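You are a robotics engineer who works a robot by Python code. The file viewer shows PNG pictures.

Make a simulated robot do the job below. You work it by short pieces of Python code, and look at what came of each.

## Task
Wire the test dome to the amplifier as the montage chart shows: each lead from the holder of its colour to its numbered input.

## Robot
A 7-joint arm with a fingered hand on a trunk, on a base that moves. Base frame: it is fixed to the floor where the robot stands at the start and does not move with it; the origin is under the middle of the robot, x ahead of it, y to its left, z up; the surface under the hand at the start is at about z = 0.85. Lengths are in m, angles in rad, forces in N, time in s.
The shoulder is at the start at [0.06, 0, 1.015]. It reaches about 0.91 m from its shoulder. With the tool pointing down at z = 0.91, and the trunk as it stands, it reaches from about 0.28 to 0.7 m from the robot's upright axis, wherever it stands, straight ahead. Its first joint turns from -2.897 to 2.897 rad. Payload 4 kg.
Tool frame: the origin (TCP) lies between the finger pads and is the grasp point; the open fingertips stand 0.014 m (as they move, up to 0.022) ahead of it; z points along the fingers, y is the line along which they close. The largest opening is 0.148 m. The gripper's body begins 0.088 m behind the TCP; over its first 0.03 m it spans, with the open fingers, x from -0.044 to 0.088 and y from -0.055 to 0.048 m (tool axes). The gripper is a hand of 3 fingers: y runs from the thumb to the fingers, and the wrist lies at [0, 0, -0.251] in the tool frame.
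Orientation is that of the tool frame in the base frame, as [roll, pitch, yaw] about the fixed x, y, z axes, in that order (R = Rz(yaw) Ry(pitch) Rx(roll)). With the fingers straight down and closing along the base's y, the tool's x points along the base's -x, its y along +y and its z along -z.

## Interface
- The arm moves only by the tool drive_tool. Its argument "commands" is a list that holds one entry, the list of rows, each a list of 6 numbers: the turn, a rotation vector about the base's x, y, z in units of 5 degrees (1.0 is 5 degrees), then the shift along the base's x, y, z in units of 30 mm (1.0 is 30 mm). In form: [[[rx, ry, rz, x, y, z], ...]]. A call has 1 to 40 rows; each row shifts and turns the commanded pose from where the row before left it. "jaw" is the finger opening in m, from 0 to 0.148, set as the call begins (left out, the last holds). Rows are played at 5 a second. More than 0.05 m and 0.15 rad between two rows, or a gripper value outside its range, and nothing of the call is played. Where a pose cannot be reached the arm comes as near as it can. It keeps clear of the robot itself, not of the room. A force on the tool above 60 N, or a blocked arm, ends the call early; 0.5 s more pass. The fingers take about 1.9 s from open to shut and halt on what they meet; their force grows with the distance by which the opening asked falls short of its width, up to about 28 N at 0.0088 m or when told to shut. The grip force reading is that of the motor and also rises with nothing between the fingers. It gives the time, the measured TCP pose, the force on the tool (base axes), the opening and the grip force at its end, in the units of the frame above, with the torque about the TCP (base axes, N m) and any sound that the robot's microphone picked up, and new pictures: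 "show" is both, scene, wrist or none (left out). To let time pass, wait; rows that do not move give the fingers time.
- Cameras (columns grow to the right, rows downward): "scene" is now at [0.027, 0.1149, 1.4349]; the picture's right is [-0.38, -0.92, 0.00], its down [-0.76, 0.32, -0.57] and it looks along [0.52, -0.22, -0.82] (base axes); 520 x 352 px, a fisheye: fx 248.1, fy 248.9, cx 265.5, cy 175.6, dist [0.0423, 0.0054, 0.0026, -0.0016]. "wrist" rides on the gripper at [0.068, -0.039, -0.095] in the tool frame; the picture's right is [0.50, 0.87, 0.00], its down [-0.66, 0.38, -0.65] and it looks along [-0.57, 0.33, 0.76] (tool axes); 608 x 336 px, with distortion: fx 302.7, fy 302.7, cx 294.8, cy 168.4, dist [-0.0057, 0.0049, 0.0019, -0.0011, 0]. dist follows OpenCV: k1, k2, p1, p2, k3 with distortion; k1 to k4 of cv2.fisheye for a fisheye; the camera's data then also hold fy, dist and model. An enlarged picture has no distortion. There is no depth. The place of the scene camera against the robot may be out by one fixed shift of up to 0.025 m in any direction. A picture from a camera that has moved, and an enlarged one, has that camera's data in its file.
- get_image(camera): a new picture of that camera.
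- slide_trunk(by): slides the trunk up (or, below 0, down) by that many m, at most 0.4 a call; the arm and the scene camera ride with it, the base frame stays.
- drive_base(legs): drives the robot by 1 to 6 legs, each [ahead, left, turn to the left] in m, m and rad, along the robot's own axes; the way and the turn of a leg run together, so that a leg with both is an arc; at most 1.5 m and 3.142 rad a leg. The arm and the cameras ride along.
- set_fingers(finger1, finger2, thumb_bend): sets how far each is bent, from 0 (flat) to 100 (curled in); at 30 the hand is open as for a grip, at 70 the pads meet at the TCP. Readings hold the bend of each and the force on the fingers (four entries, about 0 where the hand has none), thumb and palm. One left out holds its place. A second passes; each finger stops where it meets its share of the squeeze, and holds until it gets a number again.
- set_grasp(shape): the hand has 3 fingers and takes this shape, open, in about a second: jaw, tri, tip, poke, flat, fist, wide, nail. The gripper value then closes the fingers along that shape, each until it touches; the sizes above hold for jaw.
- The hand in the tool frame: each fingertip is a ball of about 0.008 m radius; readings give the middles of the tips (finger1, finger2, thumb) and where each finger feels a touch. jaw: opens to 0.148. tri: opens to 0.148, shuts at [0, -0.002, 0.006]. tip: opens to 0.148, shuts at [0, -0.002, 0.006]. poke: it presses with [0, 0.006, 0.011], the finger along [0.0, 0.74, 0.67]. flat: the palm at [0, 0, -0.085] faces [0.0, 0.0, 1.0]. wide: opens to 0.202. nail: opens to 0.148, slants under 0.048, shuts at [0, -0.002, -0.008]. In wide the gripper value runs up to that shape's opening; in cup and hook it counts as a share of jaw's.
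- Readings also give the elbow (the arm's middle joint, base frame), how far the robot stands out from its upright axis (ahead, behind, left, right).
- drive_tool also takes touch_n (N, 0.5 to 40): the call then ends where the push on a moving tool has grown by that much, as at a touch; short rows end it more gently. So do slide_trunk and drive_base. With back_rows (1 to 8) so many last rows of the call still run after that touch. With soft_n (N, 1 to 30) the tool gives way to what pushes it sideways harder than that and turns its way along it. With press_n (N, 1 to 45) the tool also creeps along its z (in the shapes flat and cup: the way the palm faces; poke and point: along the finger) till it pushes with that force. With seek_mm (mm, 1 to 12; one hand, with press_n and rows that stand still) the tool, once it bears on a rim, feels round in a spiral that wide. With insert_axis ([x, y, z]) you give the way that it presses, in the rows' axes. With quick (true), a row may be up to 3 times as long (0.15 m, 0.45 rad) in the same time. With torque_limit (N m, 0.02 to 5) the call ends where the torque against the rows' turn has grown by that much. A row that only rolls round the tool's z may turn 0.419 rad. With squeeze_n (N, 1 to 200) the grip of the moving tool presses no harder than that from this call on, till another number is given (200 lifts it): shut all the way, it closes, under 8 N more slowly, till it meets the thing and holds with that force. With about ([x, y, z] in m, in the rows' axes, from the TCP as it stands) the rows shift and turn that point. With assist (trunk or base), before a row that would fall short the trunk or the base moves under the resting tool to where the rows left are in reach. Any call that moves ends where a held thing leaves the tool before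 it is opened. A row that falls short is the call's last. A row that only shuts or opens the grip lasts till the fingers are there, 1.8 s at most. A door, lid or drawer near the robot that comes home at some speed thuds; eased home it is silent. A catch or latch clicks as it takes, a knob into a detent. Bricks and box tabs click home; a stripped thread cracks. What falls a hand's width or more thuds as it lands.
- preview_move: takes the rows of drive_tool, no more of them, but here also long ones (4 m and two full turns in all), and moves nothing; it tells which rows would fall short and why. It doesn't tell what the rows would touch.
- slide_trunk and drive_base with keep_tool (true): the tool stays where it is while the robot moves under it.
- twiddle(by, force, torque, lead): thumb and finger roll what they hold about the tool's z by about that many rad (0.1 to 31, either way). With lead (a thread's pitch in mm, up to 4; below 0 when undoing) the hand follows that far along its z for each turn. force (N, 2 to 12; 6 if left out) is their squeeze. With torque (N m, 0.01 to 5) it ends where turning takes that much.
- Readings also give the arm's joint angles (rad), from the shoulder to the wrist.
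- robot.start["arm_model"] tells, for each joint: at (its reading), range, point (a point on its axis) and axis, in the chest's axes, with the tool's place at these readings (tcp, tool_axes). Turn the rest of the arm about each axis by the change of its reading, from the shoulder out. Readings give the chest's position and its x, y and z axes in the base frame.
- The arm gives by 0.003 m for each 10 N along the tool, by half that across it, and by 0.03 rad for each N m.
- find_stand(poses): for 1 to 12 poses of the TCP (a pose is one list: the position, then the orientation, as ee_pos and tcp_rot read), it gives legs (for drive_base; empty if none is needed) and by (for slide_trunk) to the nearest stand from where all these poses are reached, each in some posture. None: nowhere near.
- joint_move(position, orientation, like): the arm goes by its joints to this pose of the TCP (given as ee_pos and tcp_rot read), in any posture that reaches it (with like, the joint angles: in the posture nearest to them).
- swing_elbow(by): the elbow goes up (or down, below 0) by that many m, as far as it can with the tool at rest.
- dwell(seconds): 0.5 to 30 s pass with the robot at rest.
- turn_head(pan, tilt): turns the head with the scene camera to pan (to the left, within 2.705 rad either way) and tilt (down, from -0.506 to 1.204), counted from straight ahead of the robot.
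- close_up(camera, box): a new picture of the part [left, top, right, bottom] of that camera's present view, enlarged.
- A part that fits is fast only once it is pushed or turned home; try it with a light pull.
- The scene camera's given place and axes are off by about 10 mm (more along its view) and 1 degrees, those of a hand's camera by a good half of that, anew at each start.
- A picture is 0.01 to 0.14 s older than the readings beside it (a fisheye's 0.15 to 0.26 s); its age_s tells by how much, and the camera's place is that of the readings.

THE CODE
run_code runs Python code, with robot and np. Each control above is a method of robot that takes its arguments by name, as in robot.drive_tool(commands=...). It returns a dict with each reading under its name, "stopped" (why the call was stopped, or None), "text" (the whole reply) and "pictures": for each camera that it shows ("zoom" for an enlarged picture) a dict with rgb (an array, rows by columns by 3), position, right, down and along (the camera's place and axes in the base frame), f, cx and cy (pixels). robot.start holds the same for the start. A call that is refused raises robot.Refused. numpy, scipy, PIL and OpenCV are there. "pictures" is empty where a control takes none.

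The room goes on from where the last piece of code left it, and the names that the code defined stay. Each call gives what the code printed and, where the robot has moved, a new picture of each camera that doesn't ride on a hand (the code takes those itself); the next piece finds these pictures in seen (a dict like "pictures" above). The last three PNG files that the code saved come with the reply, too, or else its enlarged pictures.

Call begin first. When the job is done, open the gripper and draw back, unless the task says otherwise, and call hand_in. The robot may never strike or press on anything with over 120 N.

Request:
begin()

```text
The code runs in /workdir/runs/start0.
time_s: 0.0
ee_pos: [0.3013, 0.117, 1.1071]
tcp_rot: [-3.14, 0.0, -3.141]
wrist_force: [-0.1, 0.1, -0.9]
moment: [-0.01, -0.01, -0.01]
grip_width: 0.1476
grasp_force: 0.1
shape: jaw
bend: [30.0, 30.0, 30.0]
finger forces: [0.0, 0.0, 0.1, 0.1, 0.1, 0.1]
fingertips: [[0.0709, 0.0409, 0.006], [-0.0713, 0.041, 0.0065], [-0.0004, -0.0814, 0.0061]]
joint angles: [-0.422, -0.276, 0.026, 1.929, 0.007, 1.489, -1.126]
elbow: [0.007, -0.0239, 1.3468]
trunk travel left (down, up): [-0.45, 0.14]
robot x, y, heading: [0.0007, 0.0007, -0.001]
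stands out: [0.384, 0.285, 0.313, 0.261]
chest position: [-0.0011, 0.0005, 1.0158]
chest axes: [[1.0, 0.0, 0.0], [0.0, 1.0, -0.0001], [0.0, 0.0001, 1.0]]
head pan, tilt: [-0.394, 0.969]
at 0 s; pictures: scene
```

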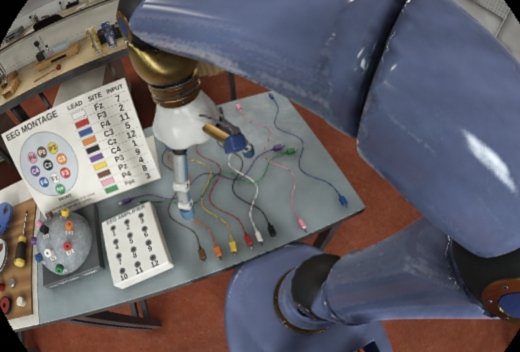

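```python
print({k:v for k,v in robot.start.items() if k not in ('pictures','text')})
from PIL import Image
r=robot.get_image(camera='wrist')
p=r['pictures']['wrist']
print({k:v for k,v in p.items() if k!='rgb'})
Image.fromarray(p['rgb']).save('w.png')
r=robot.close_up(camera='scene',box=[0,70,170,220])
Image.fromarray(r['pictures']['zoom']['rgb']).save('z1.png')
print({k:v for k,v in r['pictures']['zoom'].items() if k!='rgb'})
r=robot.close_up(camera='scene',box=[20,185,190,300])
Image.fromarray(r['pictures']['zoom']['rgb']).save('z2.png')
```

```text
{'stopped': None, 'time_s': 0.0, 'ee_pos': [0.3013, 0.117, 1.1071], 'tcp_rot': [-3.14, 0.0, -3.141], 'wrist_force': [-0.1, 0.1, -0.9], 'moment': [-0.01, -0.01, -0.01], 'grip_width': 0.1476, 'grasp_force': 0.1, 'shape': 'jaw', 'bend': [30.0, 30.0, 30.0], 'finger forces': [0.0, 0.0, 0.1, 0.1, 0.1, 0.1], 'fingertips': [[0.0709, 0.0409, 0.006], [-0.0713, 0.041, 0.0065], [-0.0004, -0.0814, 0.0061]], 'joint angles': [-0.422, -0.276, 0.026, 1.929, 0.007, 1.489, -1.126], 'elbow': [0.007, -0.0239, 1.3468], 'trunk travel left (down, up)': [-0.45, 0.14], 'robot x, y, heading': [0.0007, 0.0007, -0.001], 'stands out': [0.384, 0.285, 0.313, 0.261], 'chest position': [-0.0011, 0.0005, 1.0158], 'chest axes': [[1.0, 0.0, 0.0], [0.0, 1.0, -0.0001], [0.0, 0.0001, 1.0]], 'head pan, tilt': [-0.394, 0.969], 'arm_model': {'at': [-0.42185, -0.27524, 0.02531, 1.92824, 0.00681, 1.48859, -1.12504], 'range': [[-2.86234, 2.86234], [-1.46608, 2.05949], [-2.56563, 2.56563], [0.03491, 2.56563], [-2.86234, 2.86234], [-2.00713, 2.00713], [-3.00197, 3.00197]], 'point': [[0.06, -0.0001, -0.1617], [0.06, -0.0001, 0.0002], [0.035, -0.0113, 0.0974], [0.0082, -0.0223, 0.334], [0.1039, 0.0236, 0.3619], [0.3016, 0.1181, 0.3439], [0.3016, 0.1181, 0.2739]], 'axis':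 [[0.0, 0.0001, -1.0], [-0.4095, 0.9123, 0.0001], [-0.2479, -0.1114, 0.9624], [-0.4317, 0.902, -0.0068], [0.8992, 0.4297, -0.0821], [-0.4312, 0.9023, 0.0], [-0.0001, 0.0, -1.0]], 'slides': [False, False, False, False, False, False, False], 'tcp': [0.3016, 0.1181, 0.0932], 'tool_axes': [[-1.0, -0.0001, 0.0001], [-0.0001, 1.0, 0.0], [-0.0001, 0.0, -1.0]]}}
{'position': array([0.2333, 0.0791, 1.2037]), 'right': array([-0.5018,  0.865 , -0.0016]), 'down': array([0.6531, 0.3802, 0.6549]), 'along': array([ 0.567 ,  0.3275, -0.7557]), 'f': 302.7, 'cx': 294.8, 'cy': 168.4, 'fy': 302.7, 'dist': array([-0.0057,  0.0049,  0.0019, -0.0011,  0.    ]), 'model': 'radial', 'age_s': 0.029}
{'position': array([0.027 , 0.1149, 1.4349]), 'right': array([-3.840e-01, -9.234e-01,  1.000e-04]), 'down': array([-0.7611,  0.3164, -0.5663]), 'along': array([ 0.5228, -0.2175, -0.8242]), 'f': 380.6, 'cx': 673.7, 'cy': 341.1, 'age_s': 0.217}
at 0 s; pictures: w.png, z1.png, z2.png
```

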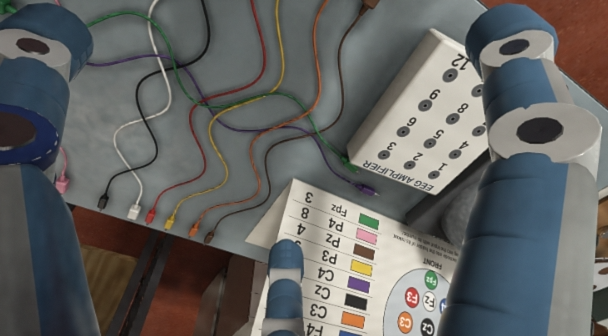

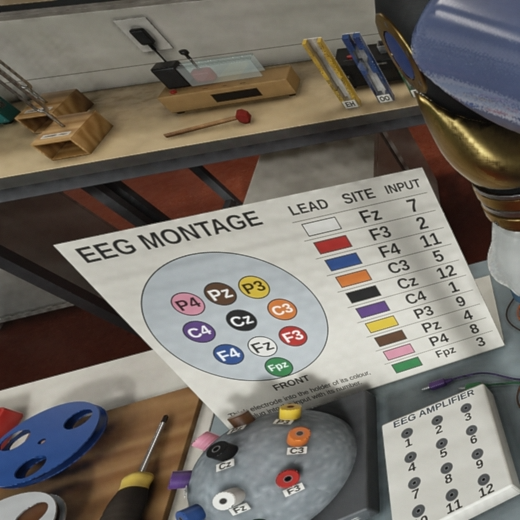

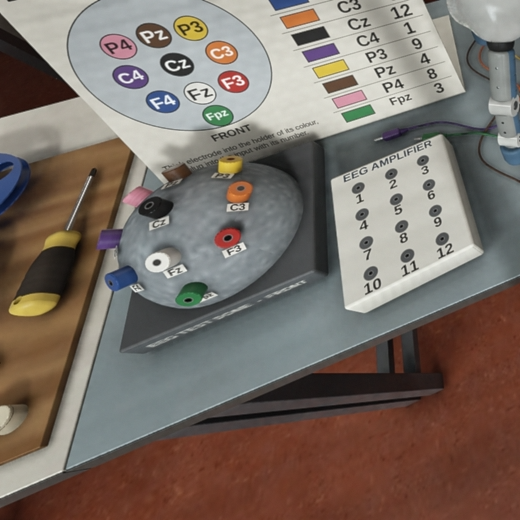

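```python
r=robot.close_up(camera='scene',box=[45,165,125,225])
Image.fromarray(r['pictures']['zoom']['rgb']).save('z1.png')
r=robot.close_up(camera='scene',box=[165,130,300,270])
Image.fromarray(r['pictures']['zoom']['rgb']).save('z2.png')
r=robot.close_up(camera='scene',box=[220,80,370,240])
Image.fromarray(r['pictures']['zoom']['rgb']).save('z3.png')
```

```text
at 0 s; pictures: z1.png, z2.png, z3.png
```

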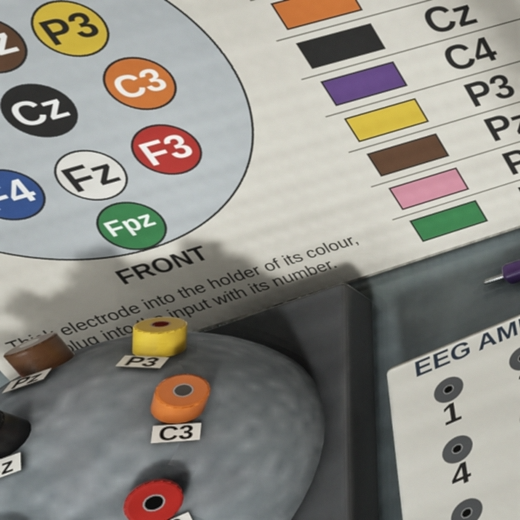

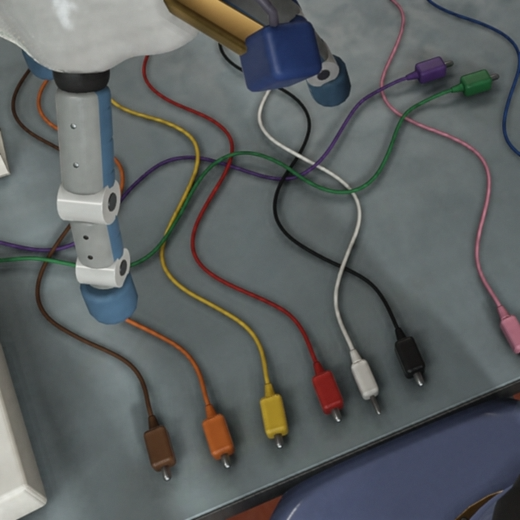

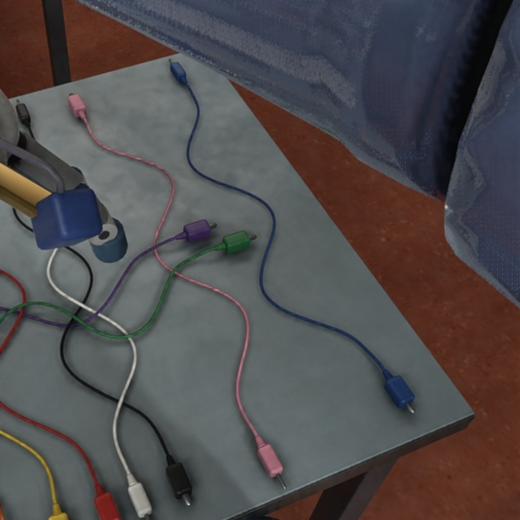

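```python
import cv2, numpy as np
from scipy.spatial.transform import Rotation as Rot
from PIL import Image, ImageDraw
np.set_printoptions(precision=4,suppress=True,linewidth=150)
def camR(p):
    return np.array([p['right'],p['down'],p['along']]).T
def camK(p):
    return np.array([[p['f'],0,p['cx']],[0,p.get('fy',p['f']),p['cy']],[0,0,1.]])
def proj(p,P):
    P=np.asarray(P,float).reshape(-1,3)
    Q=(P-p['position'])@camR(p)
    m=p.get('model',None)
    x=Q[:,0]/Q[:,2]; y=Q[:,1]/Q[:,2]
    if m is None or 'dist' not in p: 
        xd,yd=x,y
    elif 'fish' in m:
        k=p['dist']; rr=np.hypot(Q[:,0],Q[:,1]); th=np.arctan2(rr,Q[:,2])
        td=th*(1+k[0]*th**2+k[1]*th**4+k[2]*th**6+k[3]*th**8)
        xd=td*Q[:,0]/np.maximum(rr,1e-9); yd=td*Q[:,1]/np.maximum(rr,1e-9)
    else:
        k=p['dist']; r2=x*x+y*y; c=1+k[0]*r2+k[1]*r2**2+k[4]*r2**3
        xd=x*c+2*k[2]*x*y+k[3]*(r2+2*x*x); yd=y*c+k[2]*(r2+2*y*y)+2*k[3]*x*y
    return np.stack([p['f']*xd+p['cx'],p.get('fy',p['f'])*yd+p['cy']],1)
def ray(p,uv):
    uv=np.asarray(uv,float).reshape(-1,1,2)
    m=p.get('model',None)
    if m is None or 'dist' not in p:
        n=np.stack([(uv[:,0,0]-p['cx'])/p['f'],(uv[:,0,1]-p['cy'])/p.get('fy',p['f'])],1)
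    elif 'fish' in m:
        n=cv2.fisheye.undistortPoints(uv,camK(p),np.array(p['dist'],float)[:4])[:,0]
    else:
        n=cv2.undistortPoints(uv,camK(p),np.array(p['dist'],float))[:,0]
    d=np.c_[n,np.ones(len(n))]@camR(p).T
    return d/np.linalg.norm(d,axis=1,keepdims=True)
def onz(p,uv,z):
    d=ray(p,uv); t=(z-p['position'][2])/d[:,2]
    return p['position']+d*t[:,None]
def topdown(p,x0,x1,y0,y1,z,res=0.001):
    # image: up=+x, left=+y
    xs=np.arange(x1,x0,-res); ys=np.arange(y1,y0,-res)
    X,Y=np.meshgrid(xs,ys,indexing='ij')
    uv=proj(p,np.c_[X.ravel(),Y.ravel(),np.full(X.size,z)]).reshape(*X.shape,2).astype(np.float32)
    return cv2.remap(p['rgb'],uv[...,0],uv[...,1],cv2.INTER_CUBIC)
def grid(im,x0,x1,y0,y1,res,step=0.05):
    I=Image.fromarray(im); d=ImageDraw.Draw(I,'RGBA')
    for x in np.arange(np.ceil(x0/step)*step,x1,step):
        r=(x1-x)/res; d.line([(0,r),(I.width,r)],fill=(255,255,0,60)); d.text((0,r),'%.2f'%x,fill=(255,255,0,255))
    for y in np.arange(np.ceil(y0/step)*step,y1,step):
        c=(y1-y)/res; d.line([(c,0),(c,I.height)],fill=(255,255,0,60)); d.text((c,0),'%.2f'%y,fill=(255,255,0,255))
    return I
s=robot.get_image(camera='scene')['pictures']['scene']
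print({k:v for k,v in s.items() if k!='rgb'})
grid(topdown(s,0.1,0.85,-0.45,0.75,0.85),0.1,0.85,-0.45,0.75,0.001).save('td.png')
w=robot.get_image(camera='wrist')['pictures']['wrist']
grid(topdown(w,0.1,0.85,-0.45,0.75,0.85),0.1,0.85,-0.45,0.75,0.001).save('td2.png')
```

```text
{'position': array([0.027 , 0.1149, 1.4349]), 'right': array([-0.384 , -0.9234,  0.0001]), 'down': array([-0.7611,  0.3164, -0.5663]), 'along': array([ 0.5228, -0.2175, -0.8242]), 'f': 248.1, 'cx': 265.5, 'cy': 175.6, 'fy': 248.9, 'dist': array([ 0.0423,  0.0054,  0.0026, -0.0016]), 'model': 'fisheye', 'age_s': 0.217}
at 0 s; pictures: td.png, td2.png
```

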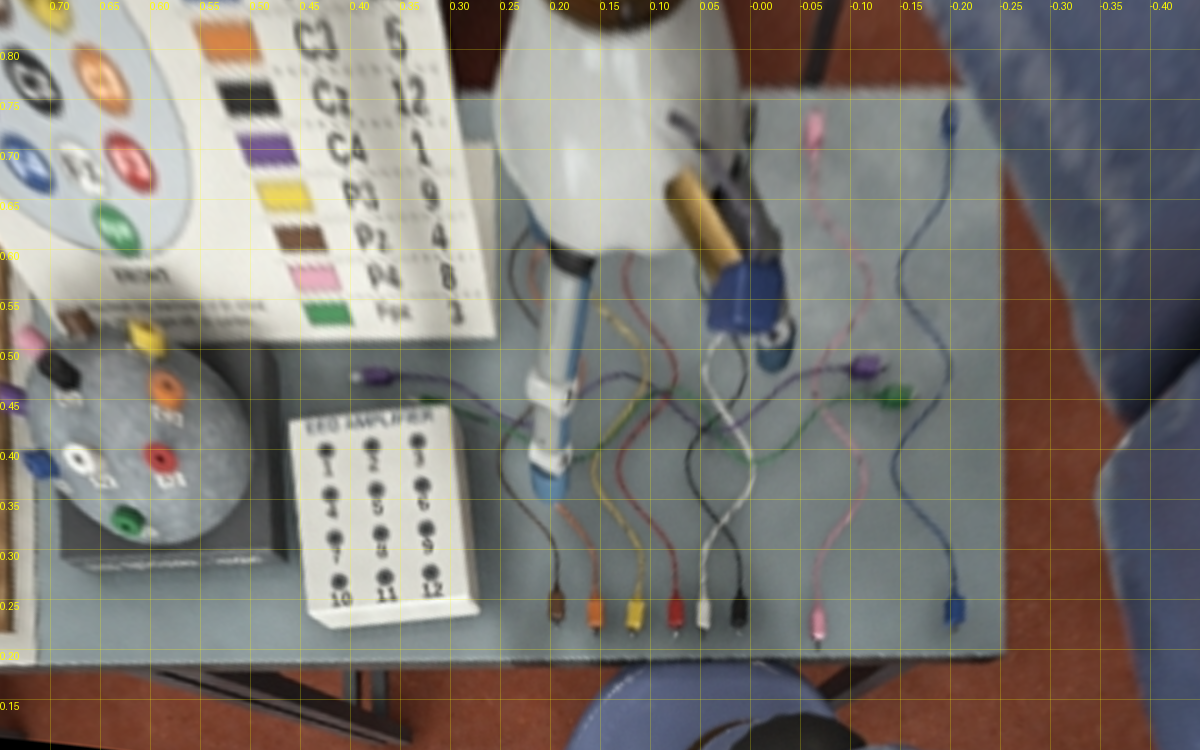

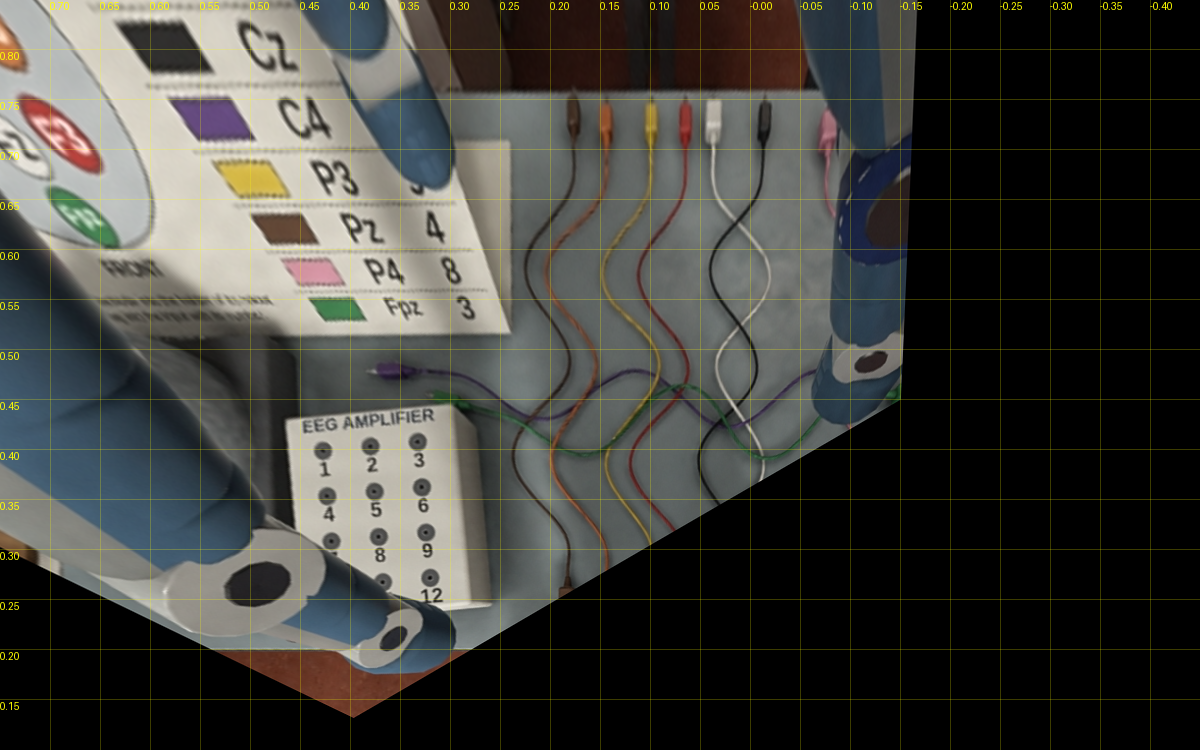

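```python
def show(r,keys=('ee_pos','tcp_rot','wrist_force','grip_width','grasp_force','bend','finger forces','fingertips','stopped')):
    print({k:r.get(k) for k in keys})
ims=[]
for jaw in (0.06,0.03,0.015,0.0):
    r=robot.drive_tool(commands=[[[0]*6]*2],jaw=jaw,show='wrist')
    show(r,('grip_width','bend','fingertips','grasp_force'))
    ims.append(r['pictures']['wrist']['rgb'])
print(r['text'])
Image.fromarray(np.vstack([np.hstack(ims[:2]),np.hstack(ims[2:])])).save('w.png')
r=robot.close_up(camera='scene',box=[140,100,270,230])
Image.fromarray(r['pictures']['zoom']['rgb']).save('z1.png')
```

```text
{'grip_width': 0.0604, 'bend': [54.0, 54.0, 54.0], 'fingertips': [[0.0311, 0.018, 0.0049], [-0.0319, 0.0187, 0.0048], [0.0, -0.0384, 0.0059]], 'grasp_force': 0.0}
{'grip_width': 0.0297, 'bend': [62.0, 62.0, 62.0], 'fingertips': [[0.0195, 0.0111, 0.0057], [-0.0183, 0.0104, 0.0057], [-0.0003, -0.0229, 0.006]], 'grasp_force': 0.0}
{'grip_width': 0.0153, 'bend': [67.0, 67.0, 66.0], 'fingertips': [[0.0121, 0.006, 0.005], [-0.0122, 0.0063, 0.005], [-0.0001, -0.014, 0.0053]], 'grasp_force': 0.0}
{'grip_width': 0.0, 'bend': [71.0, 71.0, 70.0], 'fingertips': [[0.0047, 0.0027, 0.0065], [-0.0052, 0.0027, 0.0063], [-0.0001, -0.0058, 0.0048]], 'grasp_force': 28.0}
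time_s: 6.7
ee_pos: [0.3013, 0.117, 1.1071]
tcp_rot: [-3.14, 0.0, -3.141]
wrist_force: [-0.6, 0.7, -0.2]
mean force: [-0.05, 0.11, 0.06]
moment: [-0.03, -0.03, 0.0]
grip_width: 0.0
grasp_force: 28.0
shape: jaw
bend: [71.0, 71.0, 70.0]
finger forces: [0.0, 0.1, 0.0, 0.0, 0.0, 0.0]
fingertips: [[0.0047, 0.0027, 0.0065], [-0.0052, 0.0027, 0.0063], [-0.0001, -0.0058, 0.0048]]
joint angles: [-0.422, -0.276, 0.026, 1.929, 0.007, 1.489, -1.126]
elbow: [0.007, -0.0239, 1.3468]
joints allow a turn about the tool's z of: [4.363, -2.094]
trunk travel left (down, up): [-0.45, 0.14]
robot x, y, heading: [0.0007, 0.0007, -0.001]
stands out: [0.353, 0.285, 0.313, 0.261]
chest position: [-0.0011, 0.0005, 1.0158]
chest axes: [[1.0, 0.0, 0.0], [0.0, 1.0, -0.0001], [0.0, 0.0001, 1.0]]
head pan, tilt: [-0.394, 0.969]
at 7 s; pictures: scene, w.png, z1.png
```

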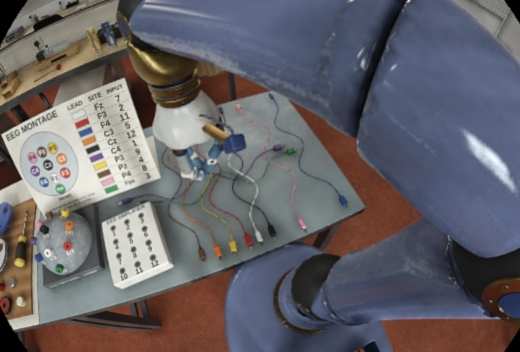

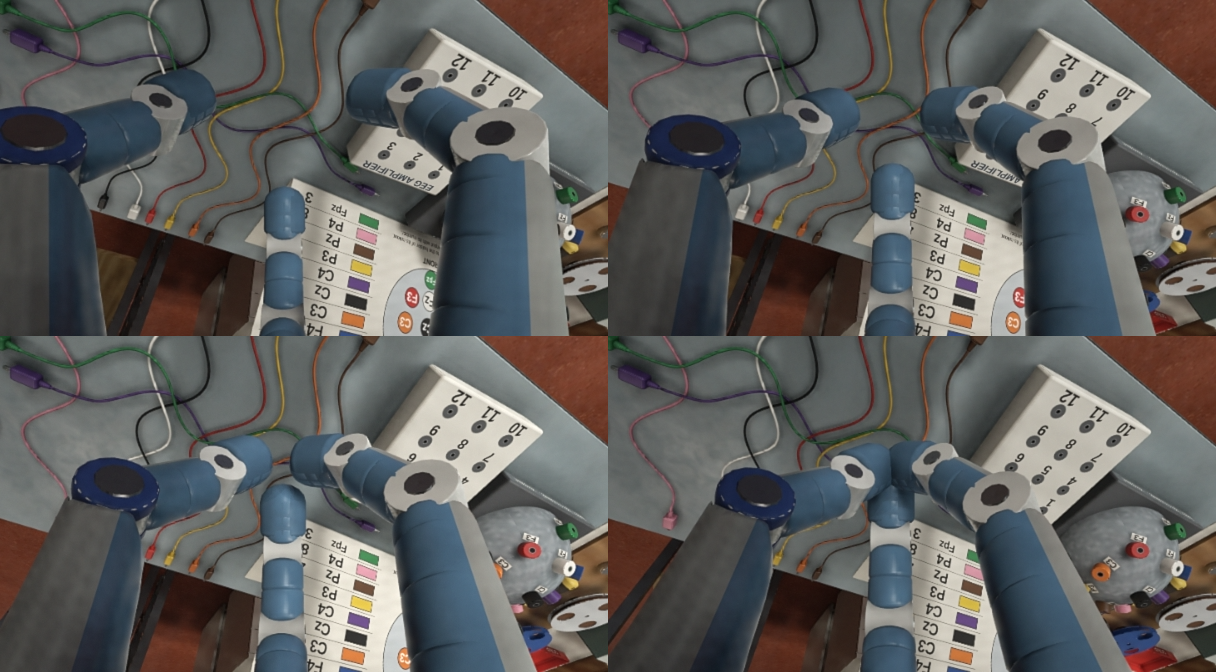

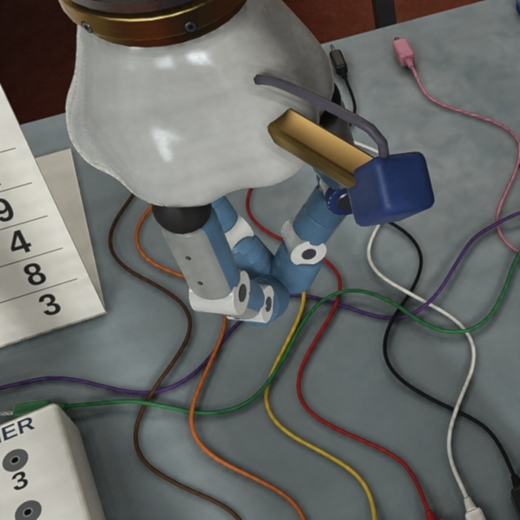

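```python
LAST={'r':r}
def upd(r):
    if 'ee_pos' in r: LAST['r']=r
    return r
def pose():
    r=LAST['r']; return np.array(r['ee_pos']),Rot.from_euler('xyz',r['tcp_rot']).as_matrix()
def rows_to(p0,R0,p1,R1,step=0.03,astep=0.1,nmin=1):
    dp=np.asarray(p1,float)-p0; rv=Rot.from_matrix(R1@R0.T).as_rotvec()
    n=int(max(nmin,np.ceil(np.linalg.norm(dp)/step-1e-9),np.ceil(np.linalg.norm(rv)/astep-1e-9)))
    row=list(np.r_[rv/n/np.radians(5),dp/n/0.03])
    return [[float(v) for v in row] for _ in range(n)]
def drive(rows,**kw):
    r=None
    for i in range(0,len(rows),40):
        r=upd(robot.drive_tool(commands=[rows[i:i+40]],**kw))
        if r['stopped']: print('STOPPED',r['stopped']); break
    return r
def goto(p,R=None,step=0.03,astep=0.1,**kw):
    p0,R0=pose()
    if R is None: R=R0
    r=drive(rows_to(p0,R0,p,R,step,astep),**kw)
    p1,R1=pose()
    e=np.linalg.norm(p1-p); ea=np.linalg.norm(Rot.from_matrix(R@R1.T).as_rotvec())
    if (e>0.003 or ea>0.03) and 'touch_n' not in kw: print('goto err',p1-p,ea, r['text'][:300])
    return r
def prev(p,R):
    p0,R0=pose()
    return robot.preview_move(commands=[rows_to(p0,R0,p,R,0.05,0.15)[:40]])['text']
def Rzy(z,y):
    z=np.array(z,float); z/=np.linalg.norm(z); y=np.array(y,float); y-=z*(y@z); y/=np.linalg.norm(y)
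    return np.array([np.cross(y,z),y,z]).T
def eul(R): return [float(v) for v in Rot.from_matrix(R).as_euler('xyz')]
def pic(cam): return robot.get_image(camera=cam)['pictures'][cam]
def zoom(cam,box,name=None):
    z=robot.close_up(camera=cam,box=[float(b) for b in box])['pictures']['zoom']
    if name: Image.fromarray(z['rgb']).save(name)
    return z
def zoomat(cam,P,half,name=None):
    p=pic(cam); u,v=proj(p,P)[0]; H,W=p['rgb'].shape[:2]
    u=np.clip(u,half,W-half); v=np.clip(v,half,H-half)
    return zoom(cam,[u-half,v-half,u+half,v+half],name)
R1=Rzy([0,1,0],[0,0,1])
print(prev([0.38,0.2,1.2],R1))
```

```text
Traceback (most recent call last):
  File "code5", line 44, in <module>
    print(prev([0.38,0.2,1.2],R1))
          ~~~~^^^^^^^^^^^^^^^^^^^
  File "code5", line 28, in prev
    p0,R0=pose()
          ~~~~^^
  File "code5", line 7, in pose
    r=LAST['r']; return np.array(r['ee_pos']),Rot.from_euler('xyz',r['tcp_rot']).as_matrix()
                                 ~^^^^^^^^^^
KeyError: 'ee_pos'
at 7 s; pictures: none, as the robot has not moved
```

```python
r=upd(robot.drive_tool(commands=[[[0]*6]],jaw=0.02))
for y in ([0,0,1],[1,0,0],[-1,0,0],[0,0,-1]):
    print(y,prev([0.38,0.25,1.2],Rzy([0,1,0],y)))
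```

```text
[0, 0, 1] every row is in reach
fingertips at the last pose, as now bent (base frame): [[0.366, 0.257, 1.208], [0.396, 0.257, 1.208], [0.381, 0.257, 1.182]]
[1, 0, 0] every row is in reach
fingertips at the last pose, as now bent (base frame): [[0.388, 0.257, 1.215], [0.388, 0.257, 1.185], [0.362, 0.257, 1.2]]
[-1, 0, 0] every row is in reach
fingertips at the last pose, as now bent (base frame): [[0.372, 0.257, 1.185], [0.372, 0.257, 1.215], [0.398, 0.257, 1.2]]
[0, 0, -1] would fall short: row 20, 21 (row 20: joint 2, 7 at its end (1 is at the shoulder); short by 0.007 m and 0.14 rad; another posture of the arm reaches the last pose; with assist the robot looks for a place from which the rows are in reach)
fingertips at the last pose, as now bent (base frame): [[0.394, 0.257, 1.192], [0.364, 0.257, 1.192], [0.379, 0.257, 1.218]]
at 8 s; pictures: scene
```

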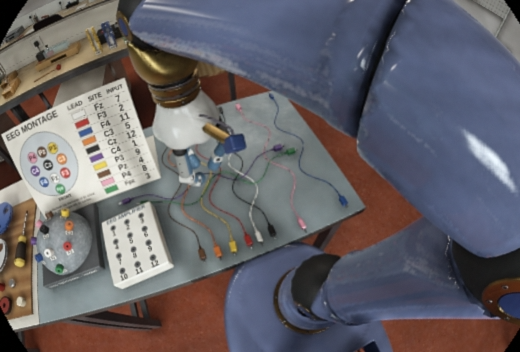

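```python
goto([0.3,0.117,1.2])
r=goto([0.28,0.25,1.22],Rzy([0,1,0],[1,0,0]))
r=upd(robot.turn_head(pan=0.3,tilt=0.75))
show(r)
ims=[]
p,R=pose()
ims.append(zoomat('scene',p-0.05*R[:,2],75)['rgb'])
for sh in ('tip','nail','tri'):
    upd(robot.set_grasp(shape=sh))
    r=upd(robot.drive_tool(commands=[[[0]*6]],jaw=0.02))
    show(r,('shape','grip_width','bend','fingertips'))
    ims.append(zoomat('scene',p-0.05*R[:,2],75)['rgb'])
Image.fromarray(np.vstack([np.hstack(ims[:2]),np.hstack(ims[2:])])).save('z1.png')
```

```text
{'ee_pos': [0.2788, 0.2499, 1.2198], 'tcp_rot': [-2.261, -1.564, 0.688], 'wrist_force': [-0.3, 0.0, -0.4], 'grip_width': 0.0208, 'grasp_force': 0.1, 'bend': [65.0, 65.0, 64.0], 'finger forces': [0.1, 0.0, 0.0, 0.1, 0.0, 0.0], 'fingertips': [[0.0157, 0.0089, 0.0058], [-0.0159, 0.0085, 0.0054], [-0.0004, -0.0189, 0.0059]], 'stopped': None}
{'shape': 'tip', 'grip_width': 0.0188, 'bend': [72.0, 72.0, 65.0], 'fingertips': [[0.0058, 0.0023, 0.0003], [-0.0065, 0.0022, 0.0007], [-0.0009, -0.011, 0.002]]}
{'shape': 'nail', 'grip_width': 0.0182, 'bend': [71.0, 71.0, 58.0], 'fingertips': [[0.014, 0.008, -0.0085], [-0.0141, 0.0074, -0.008], [0.0002, -0.0176, -0.008]]}
{'shape': 'tri', 'grip_width': 0.0186, 'bend': [68.0, 68.0, 65.0], 'fingertips': [[0.0123, 0.0055, 0.0053], [-0.0116, 0.0061, 0.0043], [0.0001, -0.0158, 0.0049]]}
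at 26 s; pictures: scene, z1.png
```

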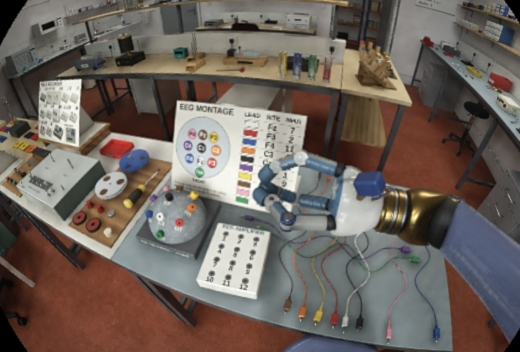

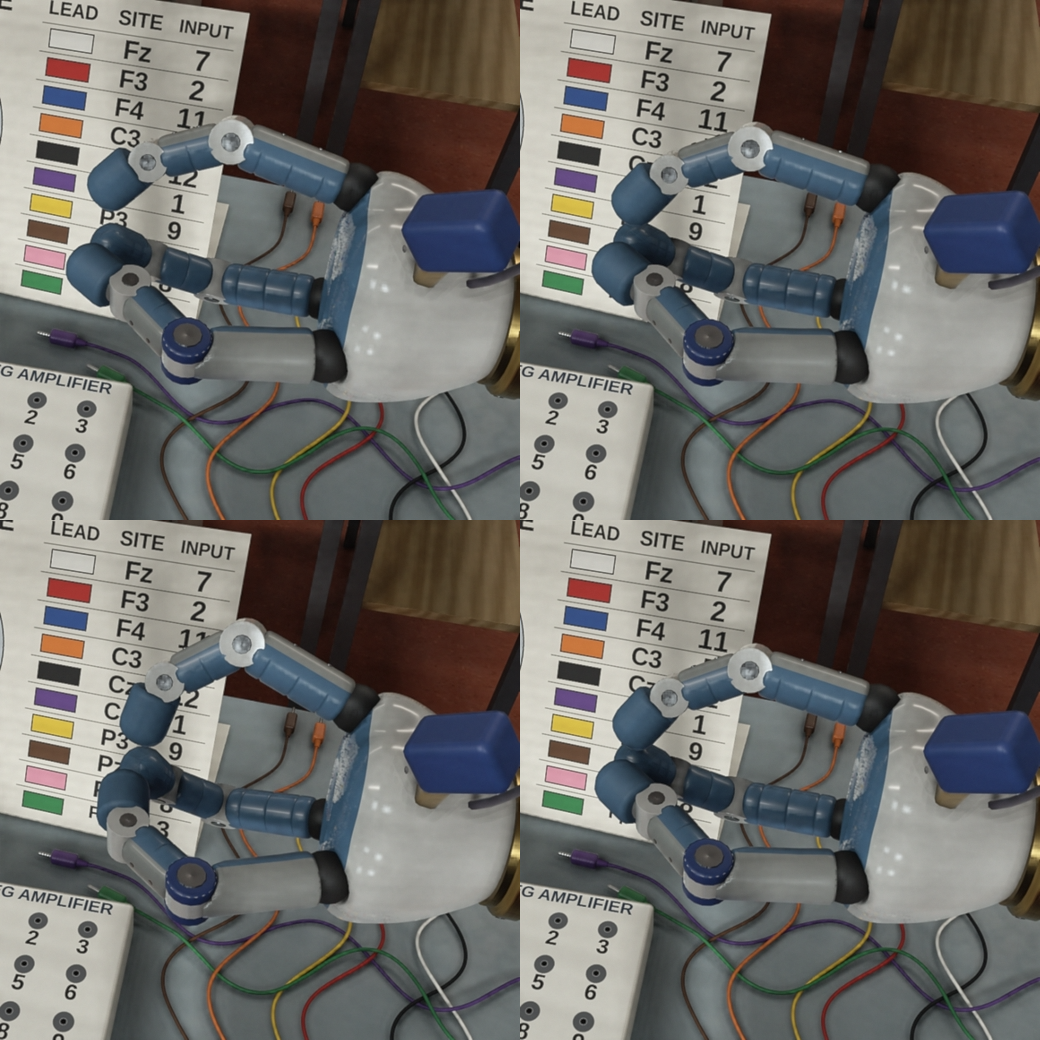

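```python
upd(robot.set_grasp(shape='jaw'))
zoomat('scene',[0.36,0.54,0.9],48,'z1.png')
zoomat('scene',[0.24,0.12,0.855],44,'z2.png')
zoomat('scene',[0.42,0.3,0.86],44,'z3.png')
```

```text
at 27 s; pictures: scene, z1.png, z2.png, z3.png
```

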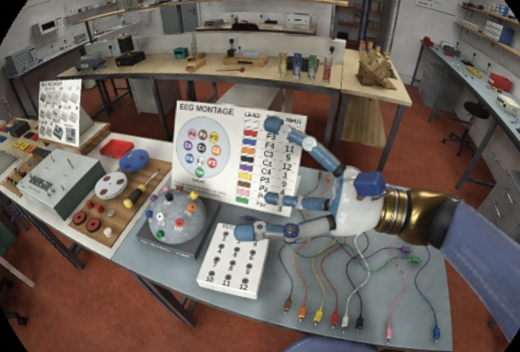

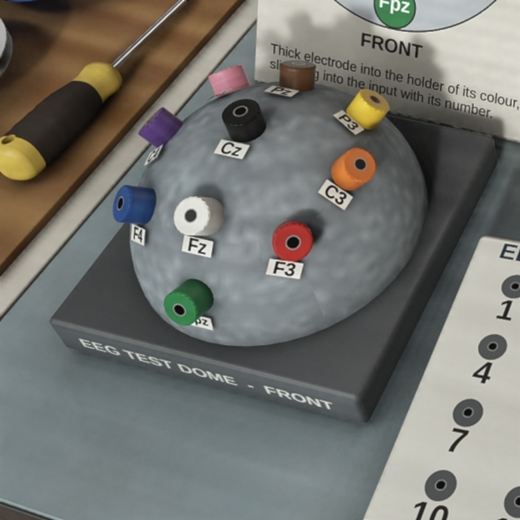

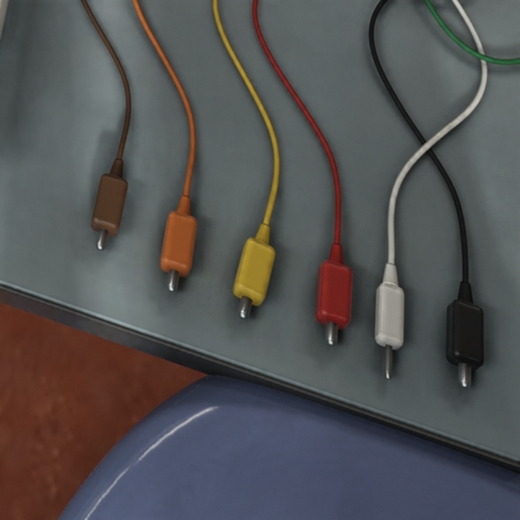

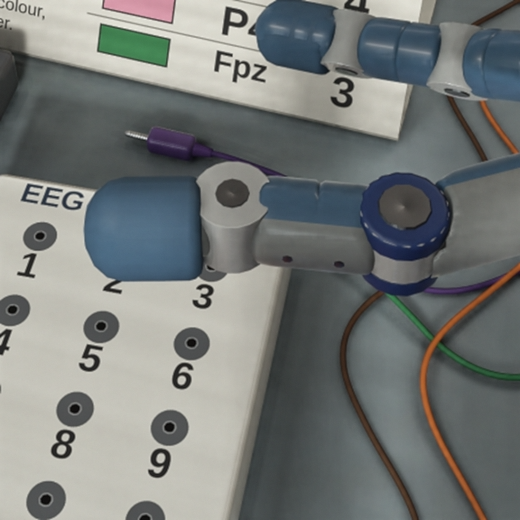

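```python
def Rdown(yaw,tx=0,ty=0):
    # yaw: direction of tool y in the base xy plane
    return Rot.from_rotvec([tx,ty,0]).as_matrix()@Rzy([0,0,-1],[np.cos(yaw),np.sin(yaw),0])
r=goto([0.30,0.30,1.15],Rdown(np.pi/2))
r=goto([0.30,0.32,1.03],Rdown(np.pi/2))
show(r); print(r['joint angles'])
w=pic('wrist'); Image.fromarray(w['rgb']).save('w.png')
p,R=pose()
print(R.T@(w['position']-p), (R.T@camR(w)).T)
```

```text
{'ee_pos': [0.3008, 0.32, 1.0321], 'tcp_rot': [-3.142, -0.005, -3.134], 'wrist_force': [0.4, -0.1, 0.2], 'grip_width': 0.1478, 'grasp_force': 0.0, 'bend': [30.0, 30.0, 30.0], 'finger forces': [0.0, 0.0, 0.1, 0.0, 0.0, 0.0], 'fingertips': [[0.0707, 0.0407, 0.0058], [-0.0712, 0.0407, 0.0062], [0.0, -0.0819, 0.0067]], 'stopped': None}
[-0.66, 0.14, 0.295, 1.738, -0.037, 1.272, -0.614]
[ 0.0687 -0.0382 -0.0955] [[ 0.5003  0.8658 -0.    ]
 [-0.6557  0.3789 -0.6531]
 [-0.5655  0.3268  0.7573]]
at 34 s; pictures: scene, w.png
```

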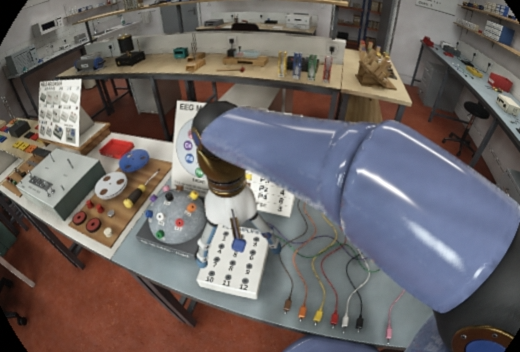

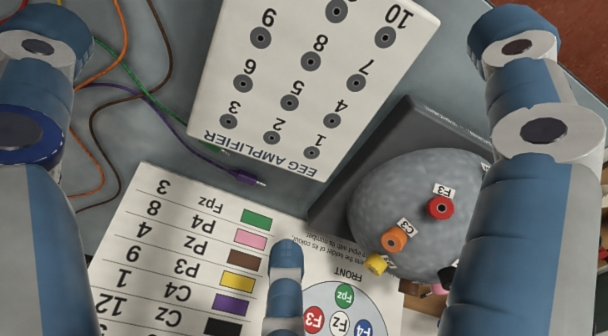

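```python
CAMT=np.array([0.068,-0.039,-0.095]); CAMA=np.array([-0.5655,0.3268,0.7573])
def look_pose(P,dist,R):
    # TCP so that the camera axis passes through P at dist
    return np.array(P)-R@(CAMT+CAMA*dist)
views=[]
def addview():
    robot.dwell(seconds=0.5)
    r=upd(robot.drive_tool(commands=[[[0]*6]],show='wrist'))
    w=r['pictures']['wrist']; p,R=pose()
    views.append(dict(p=p,R=R,w=w,q=r['joint angles']))
    return w
A=np.array([0.31,0.35,0.885])
plan=[]
for yaw,tx,ty,d in [(90,0,0,0.3),(60,0,0.25,0.28),(20,-0.1,0.3,0.28),(-20,0,0,0.3),(-60,0,0,0.32),(0,0.3,0,0.34),(130,-0.3,0,0.28),(180,-0.2,0,0.3),(150,0.1,0,0.32)]:
    R=Rdown(np.radians(yaw),tx,ty); p=look_pose(A,d,R)
    print(yaw,p,p-0.251*R[:,2],prev(p,R)[:150].split('\n')[0])
    plan.append((p,R))
```

```text
90 [0.2084 0.291  1.0172] [0.2084 0.291  1.2682] every row is in reach
60 [0.2377 0.3497 1.0243] [0.2998 0.3497 1.2675] every row is in reach
20 [0.2669 0.4293 1.0133] [0.3409 0.454  1.2519] every row is in reach
-20 [0.2893 0.4657 1.0172] [0.2893 0.4657 1.2682] every row is in reach
-60 [0.375  0.4633 1.0323] [0.375  0.4633 1.2833] every row is in reach
0 [0.2379 0.4207 1.0769] [0.2379 0.3465 1.3167] every row is in reach
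130 [0.2745 0.2907 1.0259] [0.2745 0.3649 1.2657] every row is in reach
180 [0.369  0.2766 1.0347] [0.369  0.3265 1.2807] every row is in reach
150 [0.3103 0.2053 1.0186] [0.3103 0.1803 1.2683] every row is in reach
at 34 s; pictures: scene
```

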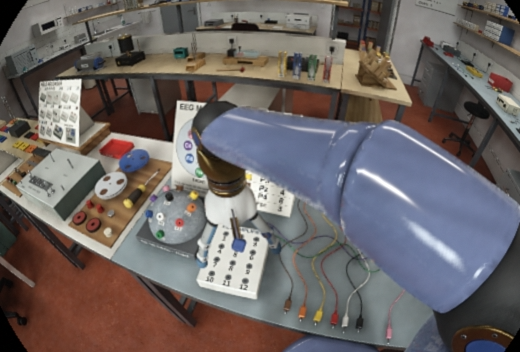

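```python
for p,R in plan:
    p=p.copy()
    if p[1]>0.4: p[2]+=0.035
    goto(p,R); addview()
    v=views[-1]; print(v['R'].T@(v['w']['position']-v['p']), Rot.from_matrix(v['R'].T@camR(v['w'])).as_rotvec(), v['q'])
def mosaic(ims,nc,name,scale=1):
    h=max(i.shape[0] for i in ims); w=max(i.shape[1] for i in ims)
    nr=(len(ims)+nc-1)//nc; M=np.zeros((nr*h,nc*w,3),np.uint8)
    for k,i in enumerate(ims): M[(k//nc)*h:(k//nc)*h+i.shape[0],(k%nc)*w:(k%nc)*w+i.shape[1]]=i
    if scale!=1: M=cv2.resize(M,None,fx=scale,fy=scale,interpolation=cv2.INTER_AREA)
    Image.fromarray(M).save(name)
mosaic([v['w']['rgb'] for v in views],3,'w.png',0.8)
```

```text
[ 0.0668 -0.0376 -0.0977] [-0.6441 -0.3725  1.0001] [-0.717, -0.075, 0.36, 2.019, 0.03, 1.19, -0.503]
[ 0.0685 -0.0395 -0.0968] [-0.6452 -0.3717  1.0009] [-0.696, 0.222, 0.326, 1.686, 0.14, 1.386, -0.065]
[ 0.0673 -0.0401 -0.0969] [-0.6451 -0.3747  1.0031] [-0.885, 0.557, 0.225, 1.127, 0.103, 1.693, 0.744]
[ 0.0686 -0.0387 -0.0958] [-0.6444 -0.3722  0.9986] [-1.077, 0.497, 0.058, 1.155, -0.024, 1.492, 1.48]
[ 0.0684 -0.0386 -0.0954] [-0.642  -0.3724  0.9986] [-1.011, 0.689, -0.086, 0.792, 0.056, 1.662, 1.995]
[ 0.0687 -0.0391 -0.096 ] [-0.6435 -0.3738  0.9985] [-0.991, 0.082, 0.117, 1.59, 0.129, 1.204, 1.079]
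[ 0.0669 -0.0398 -0.0948] [-0.6447 -0.3768  0.9983] [-0.855, 0.213, 0.222, 1.7, -0.188, 1.504, -1.15]
[ 0.0686 -0.0397 -0.0969] [-0.646  -0.3724  1.0032] [-0.604, 0.279, 0.26, 1.566, -0.204, 1.457, -2.253]
[ 0.0683 -0.0387 -0.0963] [-0.6461 -0.3734  0.9987] [-0.456, -0.126, 0.154, 2.068, 0.112, 1.145, -2.053]
at 61 s; pictures: scene, w.png
```

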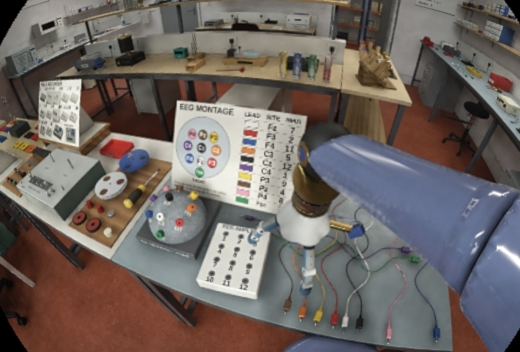

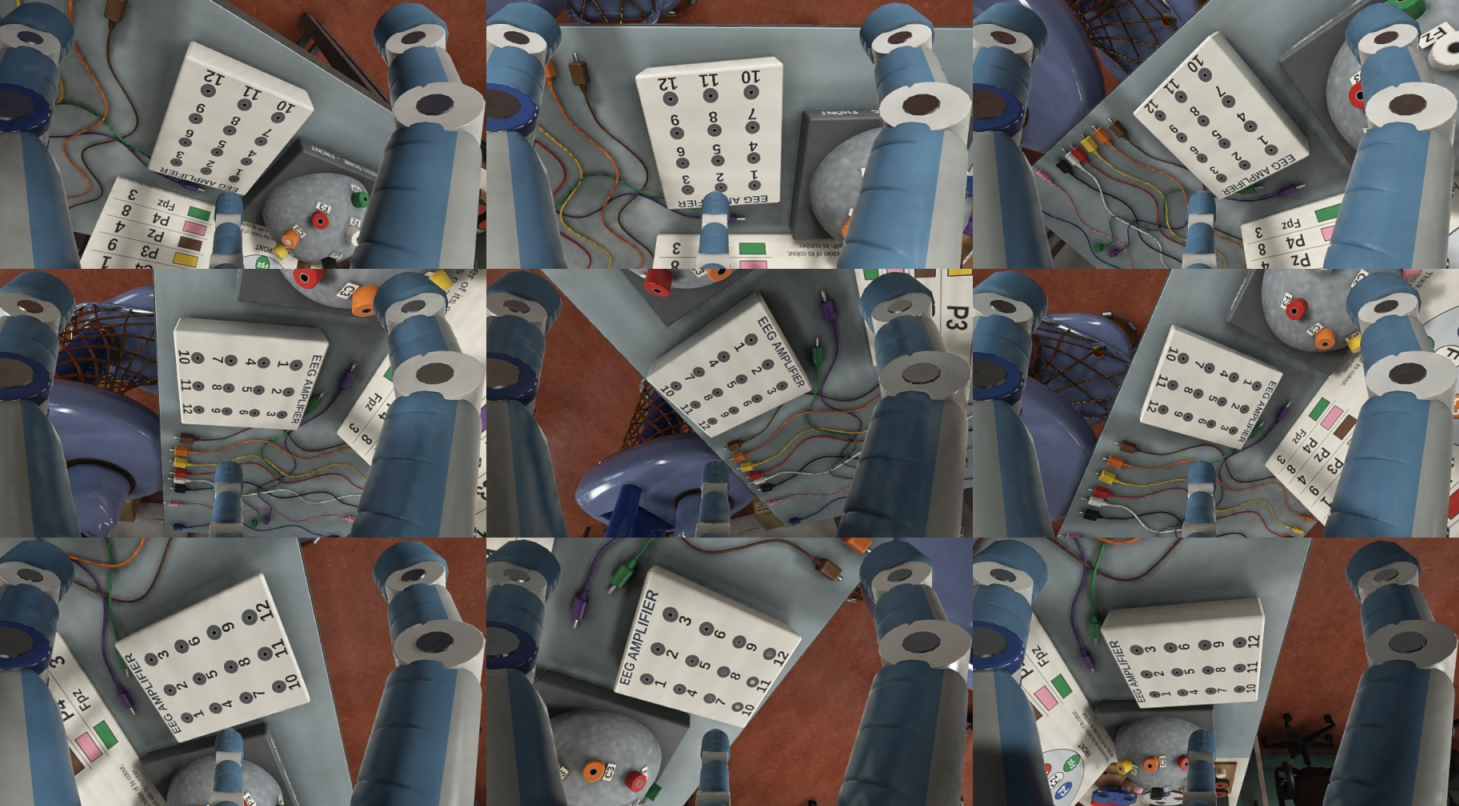

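```python
from scipy.optimize import least_squares
def discs(rgb):
    g=cv2.cvtColor(rgb,cv2.COLOR_RGB2GRAY).astype(np.float32)
    g=cv2.resize(g,None,fx=4,fy=4,interpolation=cv2.INTER_CUBIC)
    bg=cv2.morphologyEx(g,cv2.MORPH_CLOSE,np.ones((121,121),np.uint8))
    m=((g<bg*0.70)&(bg>130)).astype(np.uint8)
    cs,_=cv2.findContours(m,cv2.RETR_EXTERNAL,cv2.CHAIN_APPROX_NONE)
    out=[]
    for c in cs:
        a=cv2.contourArea(c)
        if a<16*40 or a>16*900 or len(c)<10: continue
        e=cv2.fitEllipse(c); ae=np.pi*e[1][0]*e[1][1]/4
        if abs(a/ae-1)<0.03 and a/cv2.contourArea(cv2.convexHull(c))>0.95 and min(e[1])/max(e[1])>0.45:
            out.append([(e[0][0]+0.5)/4-0.5,(e[0][1]+0.5)/4-0.5])
    return np.array(out)
uv0=np.array([(311,152),(271,137),(228,121),(332,121),(289,102),(243,83),(356,83),(311,61),(261,38),(385,37),(336,10)])
S0=onz(w,uv0,0.89); S0=np.vstack([S0,2*S0[10]-S0[9]]); print(S0)
obs=[]
for i,v in enumerate(views):
    d=discs(v['w']['rgb']); pr=proj(v['w'],S0)
    D=np.linalg.norm(pr[:,None]-d[None],axis=2)
    # shift by the best common offset
    best=max(((np.sum(np.linalg.norm(pr[:,None]+(d[b]-pr[a])-d[None],axis=2).min(1)<5)-0.02*D[a,b],a,b) for a in range(12) for b in range(len(d)) if D[a,b]<25))
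    off=d[best[2]]-pr[best[1]]
    D=np.linalg.norm(pr[:,None]+off-d[None],axis=2); n=0
    for k in range(12):
        if D[k].min()<7: obs.append((i,k,d[D[k].argmin()])); n+=1
    print(i,len(d),n,off)
RC0=Rot.from_rotvec(np.mean([Rot.from_matrix(v['R'].T@camR(v['w'])).as_rotvec() for v in views],0)).as_matrix()
def mkcam(w,pos,Rc):
    c=dict(w); c['position']=pos; c['right'],c['down'],c['along']=Rc.T; return c
def camA(v,x): # from the picture's own pose
    Rc=camR(v['w']); return mkcam(v['w'],v['w']['position']+Rc@x[:3],Rc@Rot.from_rotvec(x[3:6]).as_matrix())
def camB(v,x):
    Rc=v['R']@RC0; return mkcam(v['w'],v['p']+v['R']@CAMT+Rc@x[:3],Rc@Rot.from_rotvec(x[3:6]).as_matrix())
for f in (camA,camB):
    def res(x):
        cs=[f(v,x) for v in views]; S=x[6:].reshape(12,3)
        return np.concatenate([proj(cs[i],S[k])[0]-uv for i,k,uv in obs])
    so=least_squares(res,np.r_[np.zeros(6),S0.ravel()],x_scale=0.001)
    print(f.__name__,np.sqrt(np.mean(so.fun**2)),so.x[:6]); print(so.x[6:].reshape(12,3))
```

```text
[[0.3815 0.3879 0.89  ]
 [0.3855 0.3455 0.89  ]
 [0.3896 0.3035 0.89  ]
 [0.3417 0.3854 0.89  ]
 [0.3448 0.342  0.89  ]
 [0.3489 0.3002 0.89  ]
 [0.3012 0.3815 0.89  ]
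 [0.3045 0.3391 0.89  ]
 [0.3088 0.297  0.89  ]
 [0.2606 0.3775 0.89  ]
 [0.2642 0.3347 0.89  ]
 [0.2678 0.2919 0.89  ]]
0 9 8 [-0.9329  1.9757]
1 11 10 [ 0.2523 -1.2712]
2 13 12 [-1.9157 -3.6801]
3 15 12 [-2.6147 -5.7081]
4 13 12 [-6.7037 -5.829 ]
5 12 11 [-1.5172 -6.7292]
6 13 12 [-6.5356  2.2481]
7 13 12 [-8.9841  1.941 ]
8 12 12 [-4.1333  2.6616]
camA 0.6281355535217348 [ 0.0058  0.0037  0.0024 -0.0111  0.0002  0.0144]
[[0.3818 0.393  0.8985]
 [0.3849 0.3513 0.8985]
 [0.388  0.3098 0.8987]
 [0.3421 0.39   0.8987]
 [0.3452 0.3481 0.8986]
 [0.3484 0.3069 0.8988]
 [0.3026 0.387  0.8987]
 [0.3058 0.3453 0.8987]
 [0.3089 0.3038 0.8988]
 [0.263  0.384  0.8987]
 [0.2662 0.3423 0.8987]
 [0.2694 0.3009 0.8987]]
camB 0.3660231602987007 [ 0.0041  0.0051  0.0013 -0.0008  0.0062 -0.0026]
[[0.3811 0.3947 0.8944]
 [0.385  0.3528 0.8944]
 [0.389  0.311  0.8945]
 [0.3411 0.3908 0.8942]
 [0.345  0.3489 0.8944]
 [0.349  0.307  0.8944]
 [0.3013 0.387  0.8942]
 [0.3053 0.345  0.8942]
 [0.3093 0.3032 0.8944]
 [0.2613 0.3833 0.8942]
 [0.2654 0.3412 0.8943]
 [0.2693 0.2994 0.8943]]
at 61 s; pictures: none, as the robot has not moved
```

```python
S=so.x[6:].reshape(12,3).copy(); XC=so.x[:6].copy()
A=S.mean(0)
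plan=[]
for yaw,tx,ty,d,off in [(150,0.1,0,0.32,(0.07,0.02,0)),(150,0.1,0,0.32,(-0.06,0.07,0)),(150,0.6,0,0.3,(0,0,0)),(90,0.7,0,0.34,(0,0,0)),(30,0.7,0.0,0.36,(0,0,0)),(60,0,0.55,0.28,(0,0,0)),(60,0,0.55,0.28,(0,-0.08,0)),(60,0,0.55,0.28,(0,0.06,0.02)),(60,0,0.2,0.22,(0.0,0,0)),(150,-0.55,0,0.28,(0,0,0))]:
    R=Rdown(np.radians(yaw),tx,ty); p=look_pose(A+off,d,R)
    tips=p+(R@np.array([[0.071,0.041,0.006],[-0.071,0.041,0.006],[0,-0.082,0.006]]).T).T
    print(yaw,p,p-0.251*R[:,2],tips[tips[:,2].argmin()],prev(p,R)[:150].split('\n')[0])
    plan.append((p,R))
```

```text
150 [0.3955 0.2224 1.0279] [0.3955 0.1973 1.2776] [0.4665 0.1822 1.0178] every row is in reach
150 [0.2655 0.2724 1.0279] [0.2655 0.2473 1.2776] [0.3365 0.2322 1.0178] every row is in reach
150 [0.3255 0.1754 0.937 ] [0.3255 0.0336 1.1442] [0.3965 0.1449 0.9089] every row is in reach
90 [0.2009 0.1872 0.9721] [0.2009 0.0255 1.1641] [0.2009 0.1283 0.9147] would fall short: row 7, 8 (row 7: joint 4 at its end (1 is at the shoulder); short by 0.013 m and 0.105 rad; the last pose is in reach with the trunk
30 [0.1893 0.2923 1.0805] [0.1893 0.1306 1.2725] [0.1183 0.2648 1.0495] every row is in reach
60 [0.2973 0.3467 1.0487] [0.4285 0.3467 1.2627] [0.364  0.3467 1.0008] every row is in reach
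60 [0.2973 0.2667 1.0487] [0.4285 0.2667 1.2627] [0.364  0.2667 1.0008] every row is in reach
60 [0.2973 0.4067 1.0687] [0.4285 0.4067 1.2827] [0.364  0.4067 1.0208] every row is in reach
60 [0.2754 0.3467 0.9775] [0.3253 0.3467 1.2235] [0.3546 0.3467 0.9553] every row is in reach
150 [0.3255 0.3191 1.0487] [0.3255 0.4503 1.2627] [0.3255 0.3859 1.0008] every row is in reach
at 61 s; pictures: scene
```

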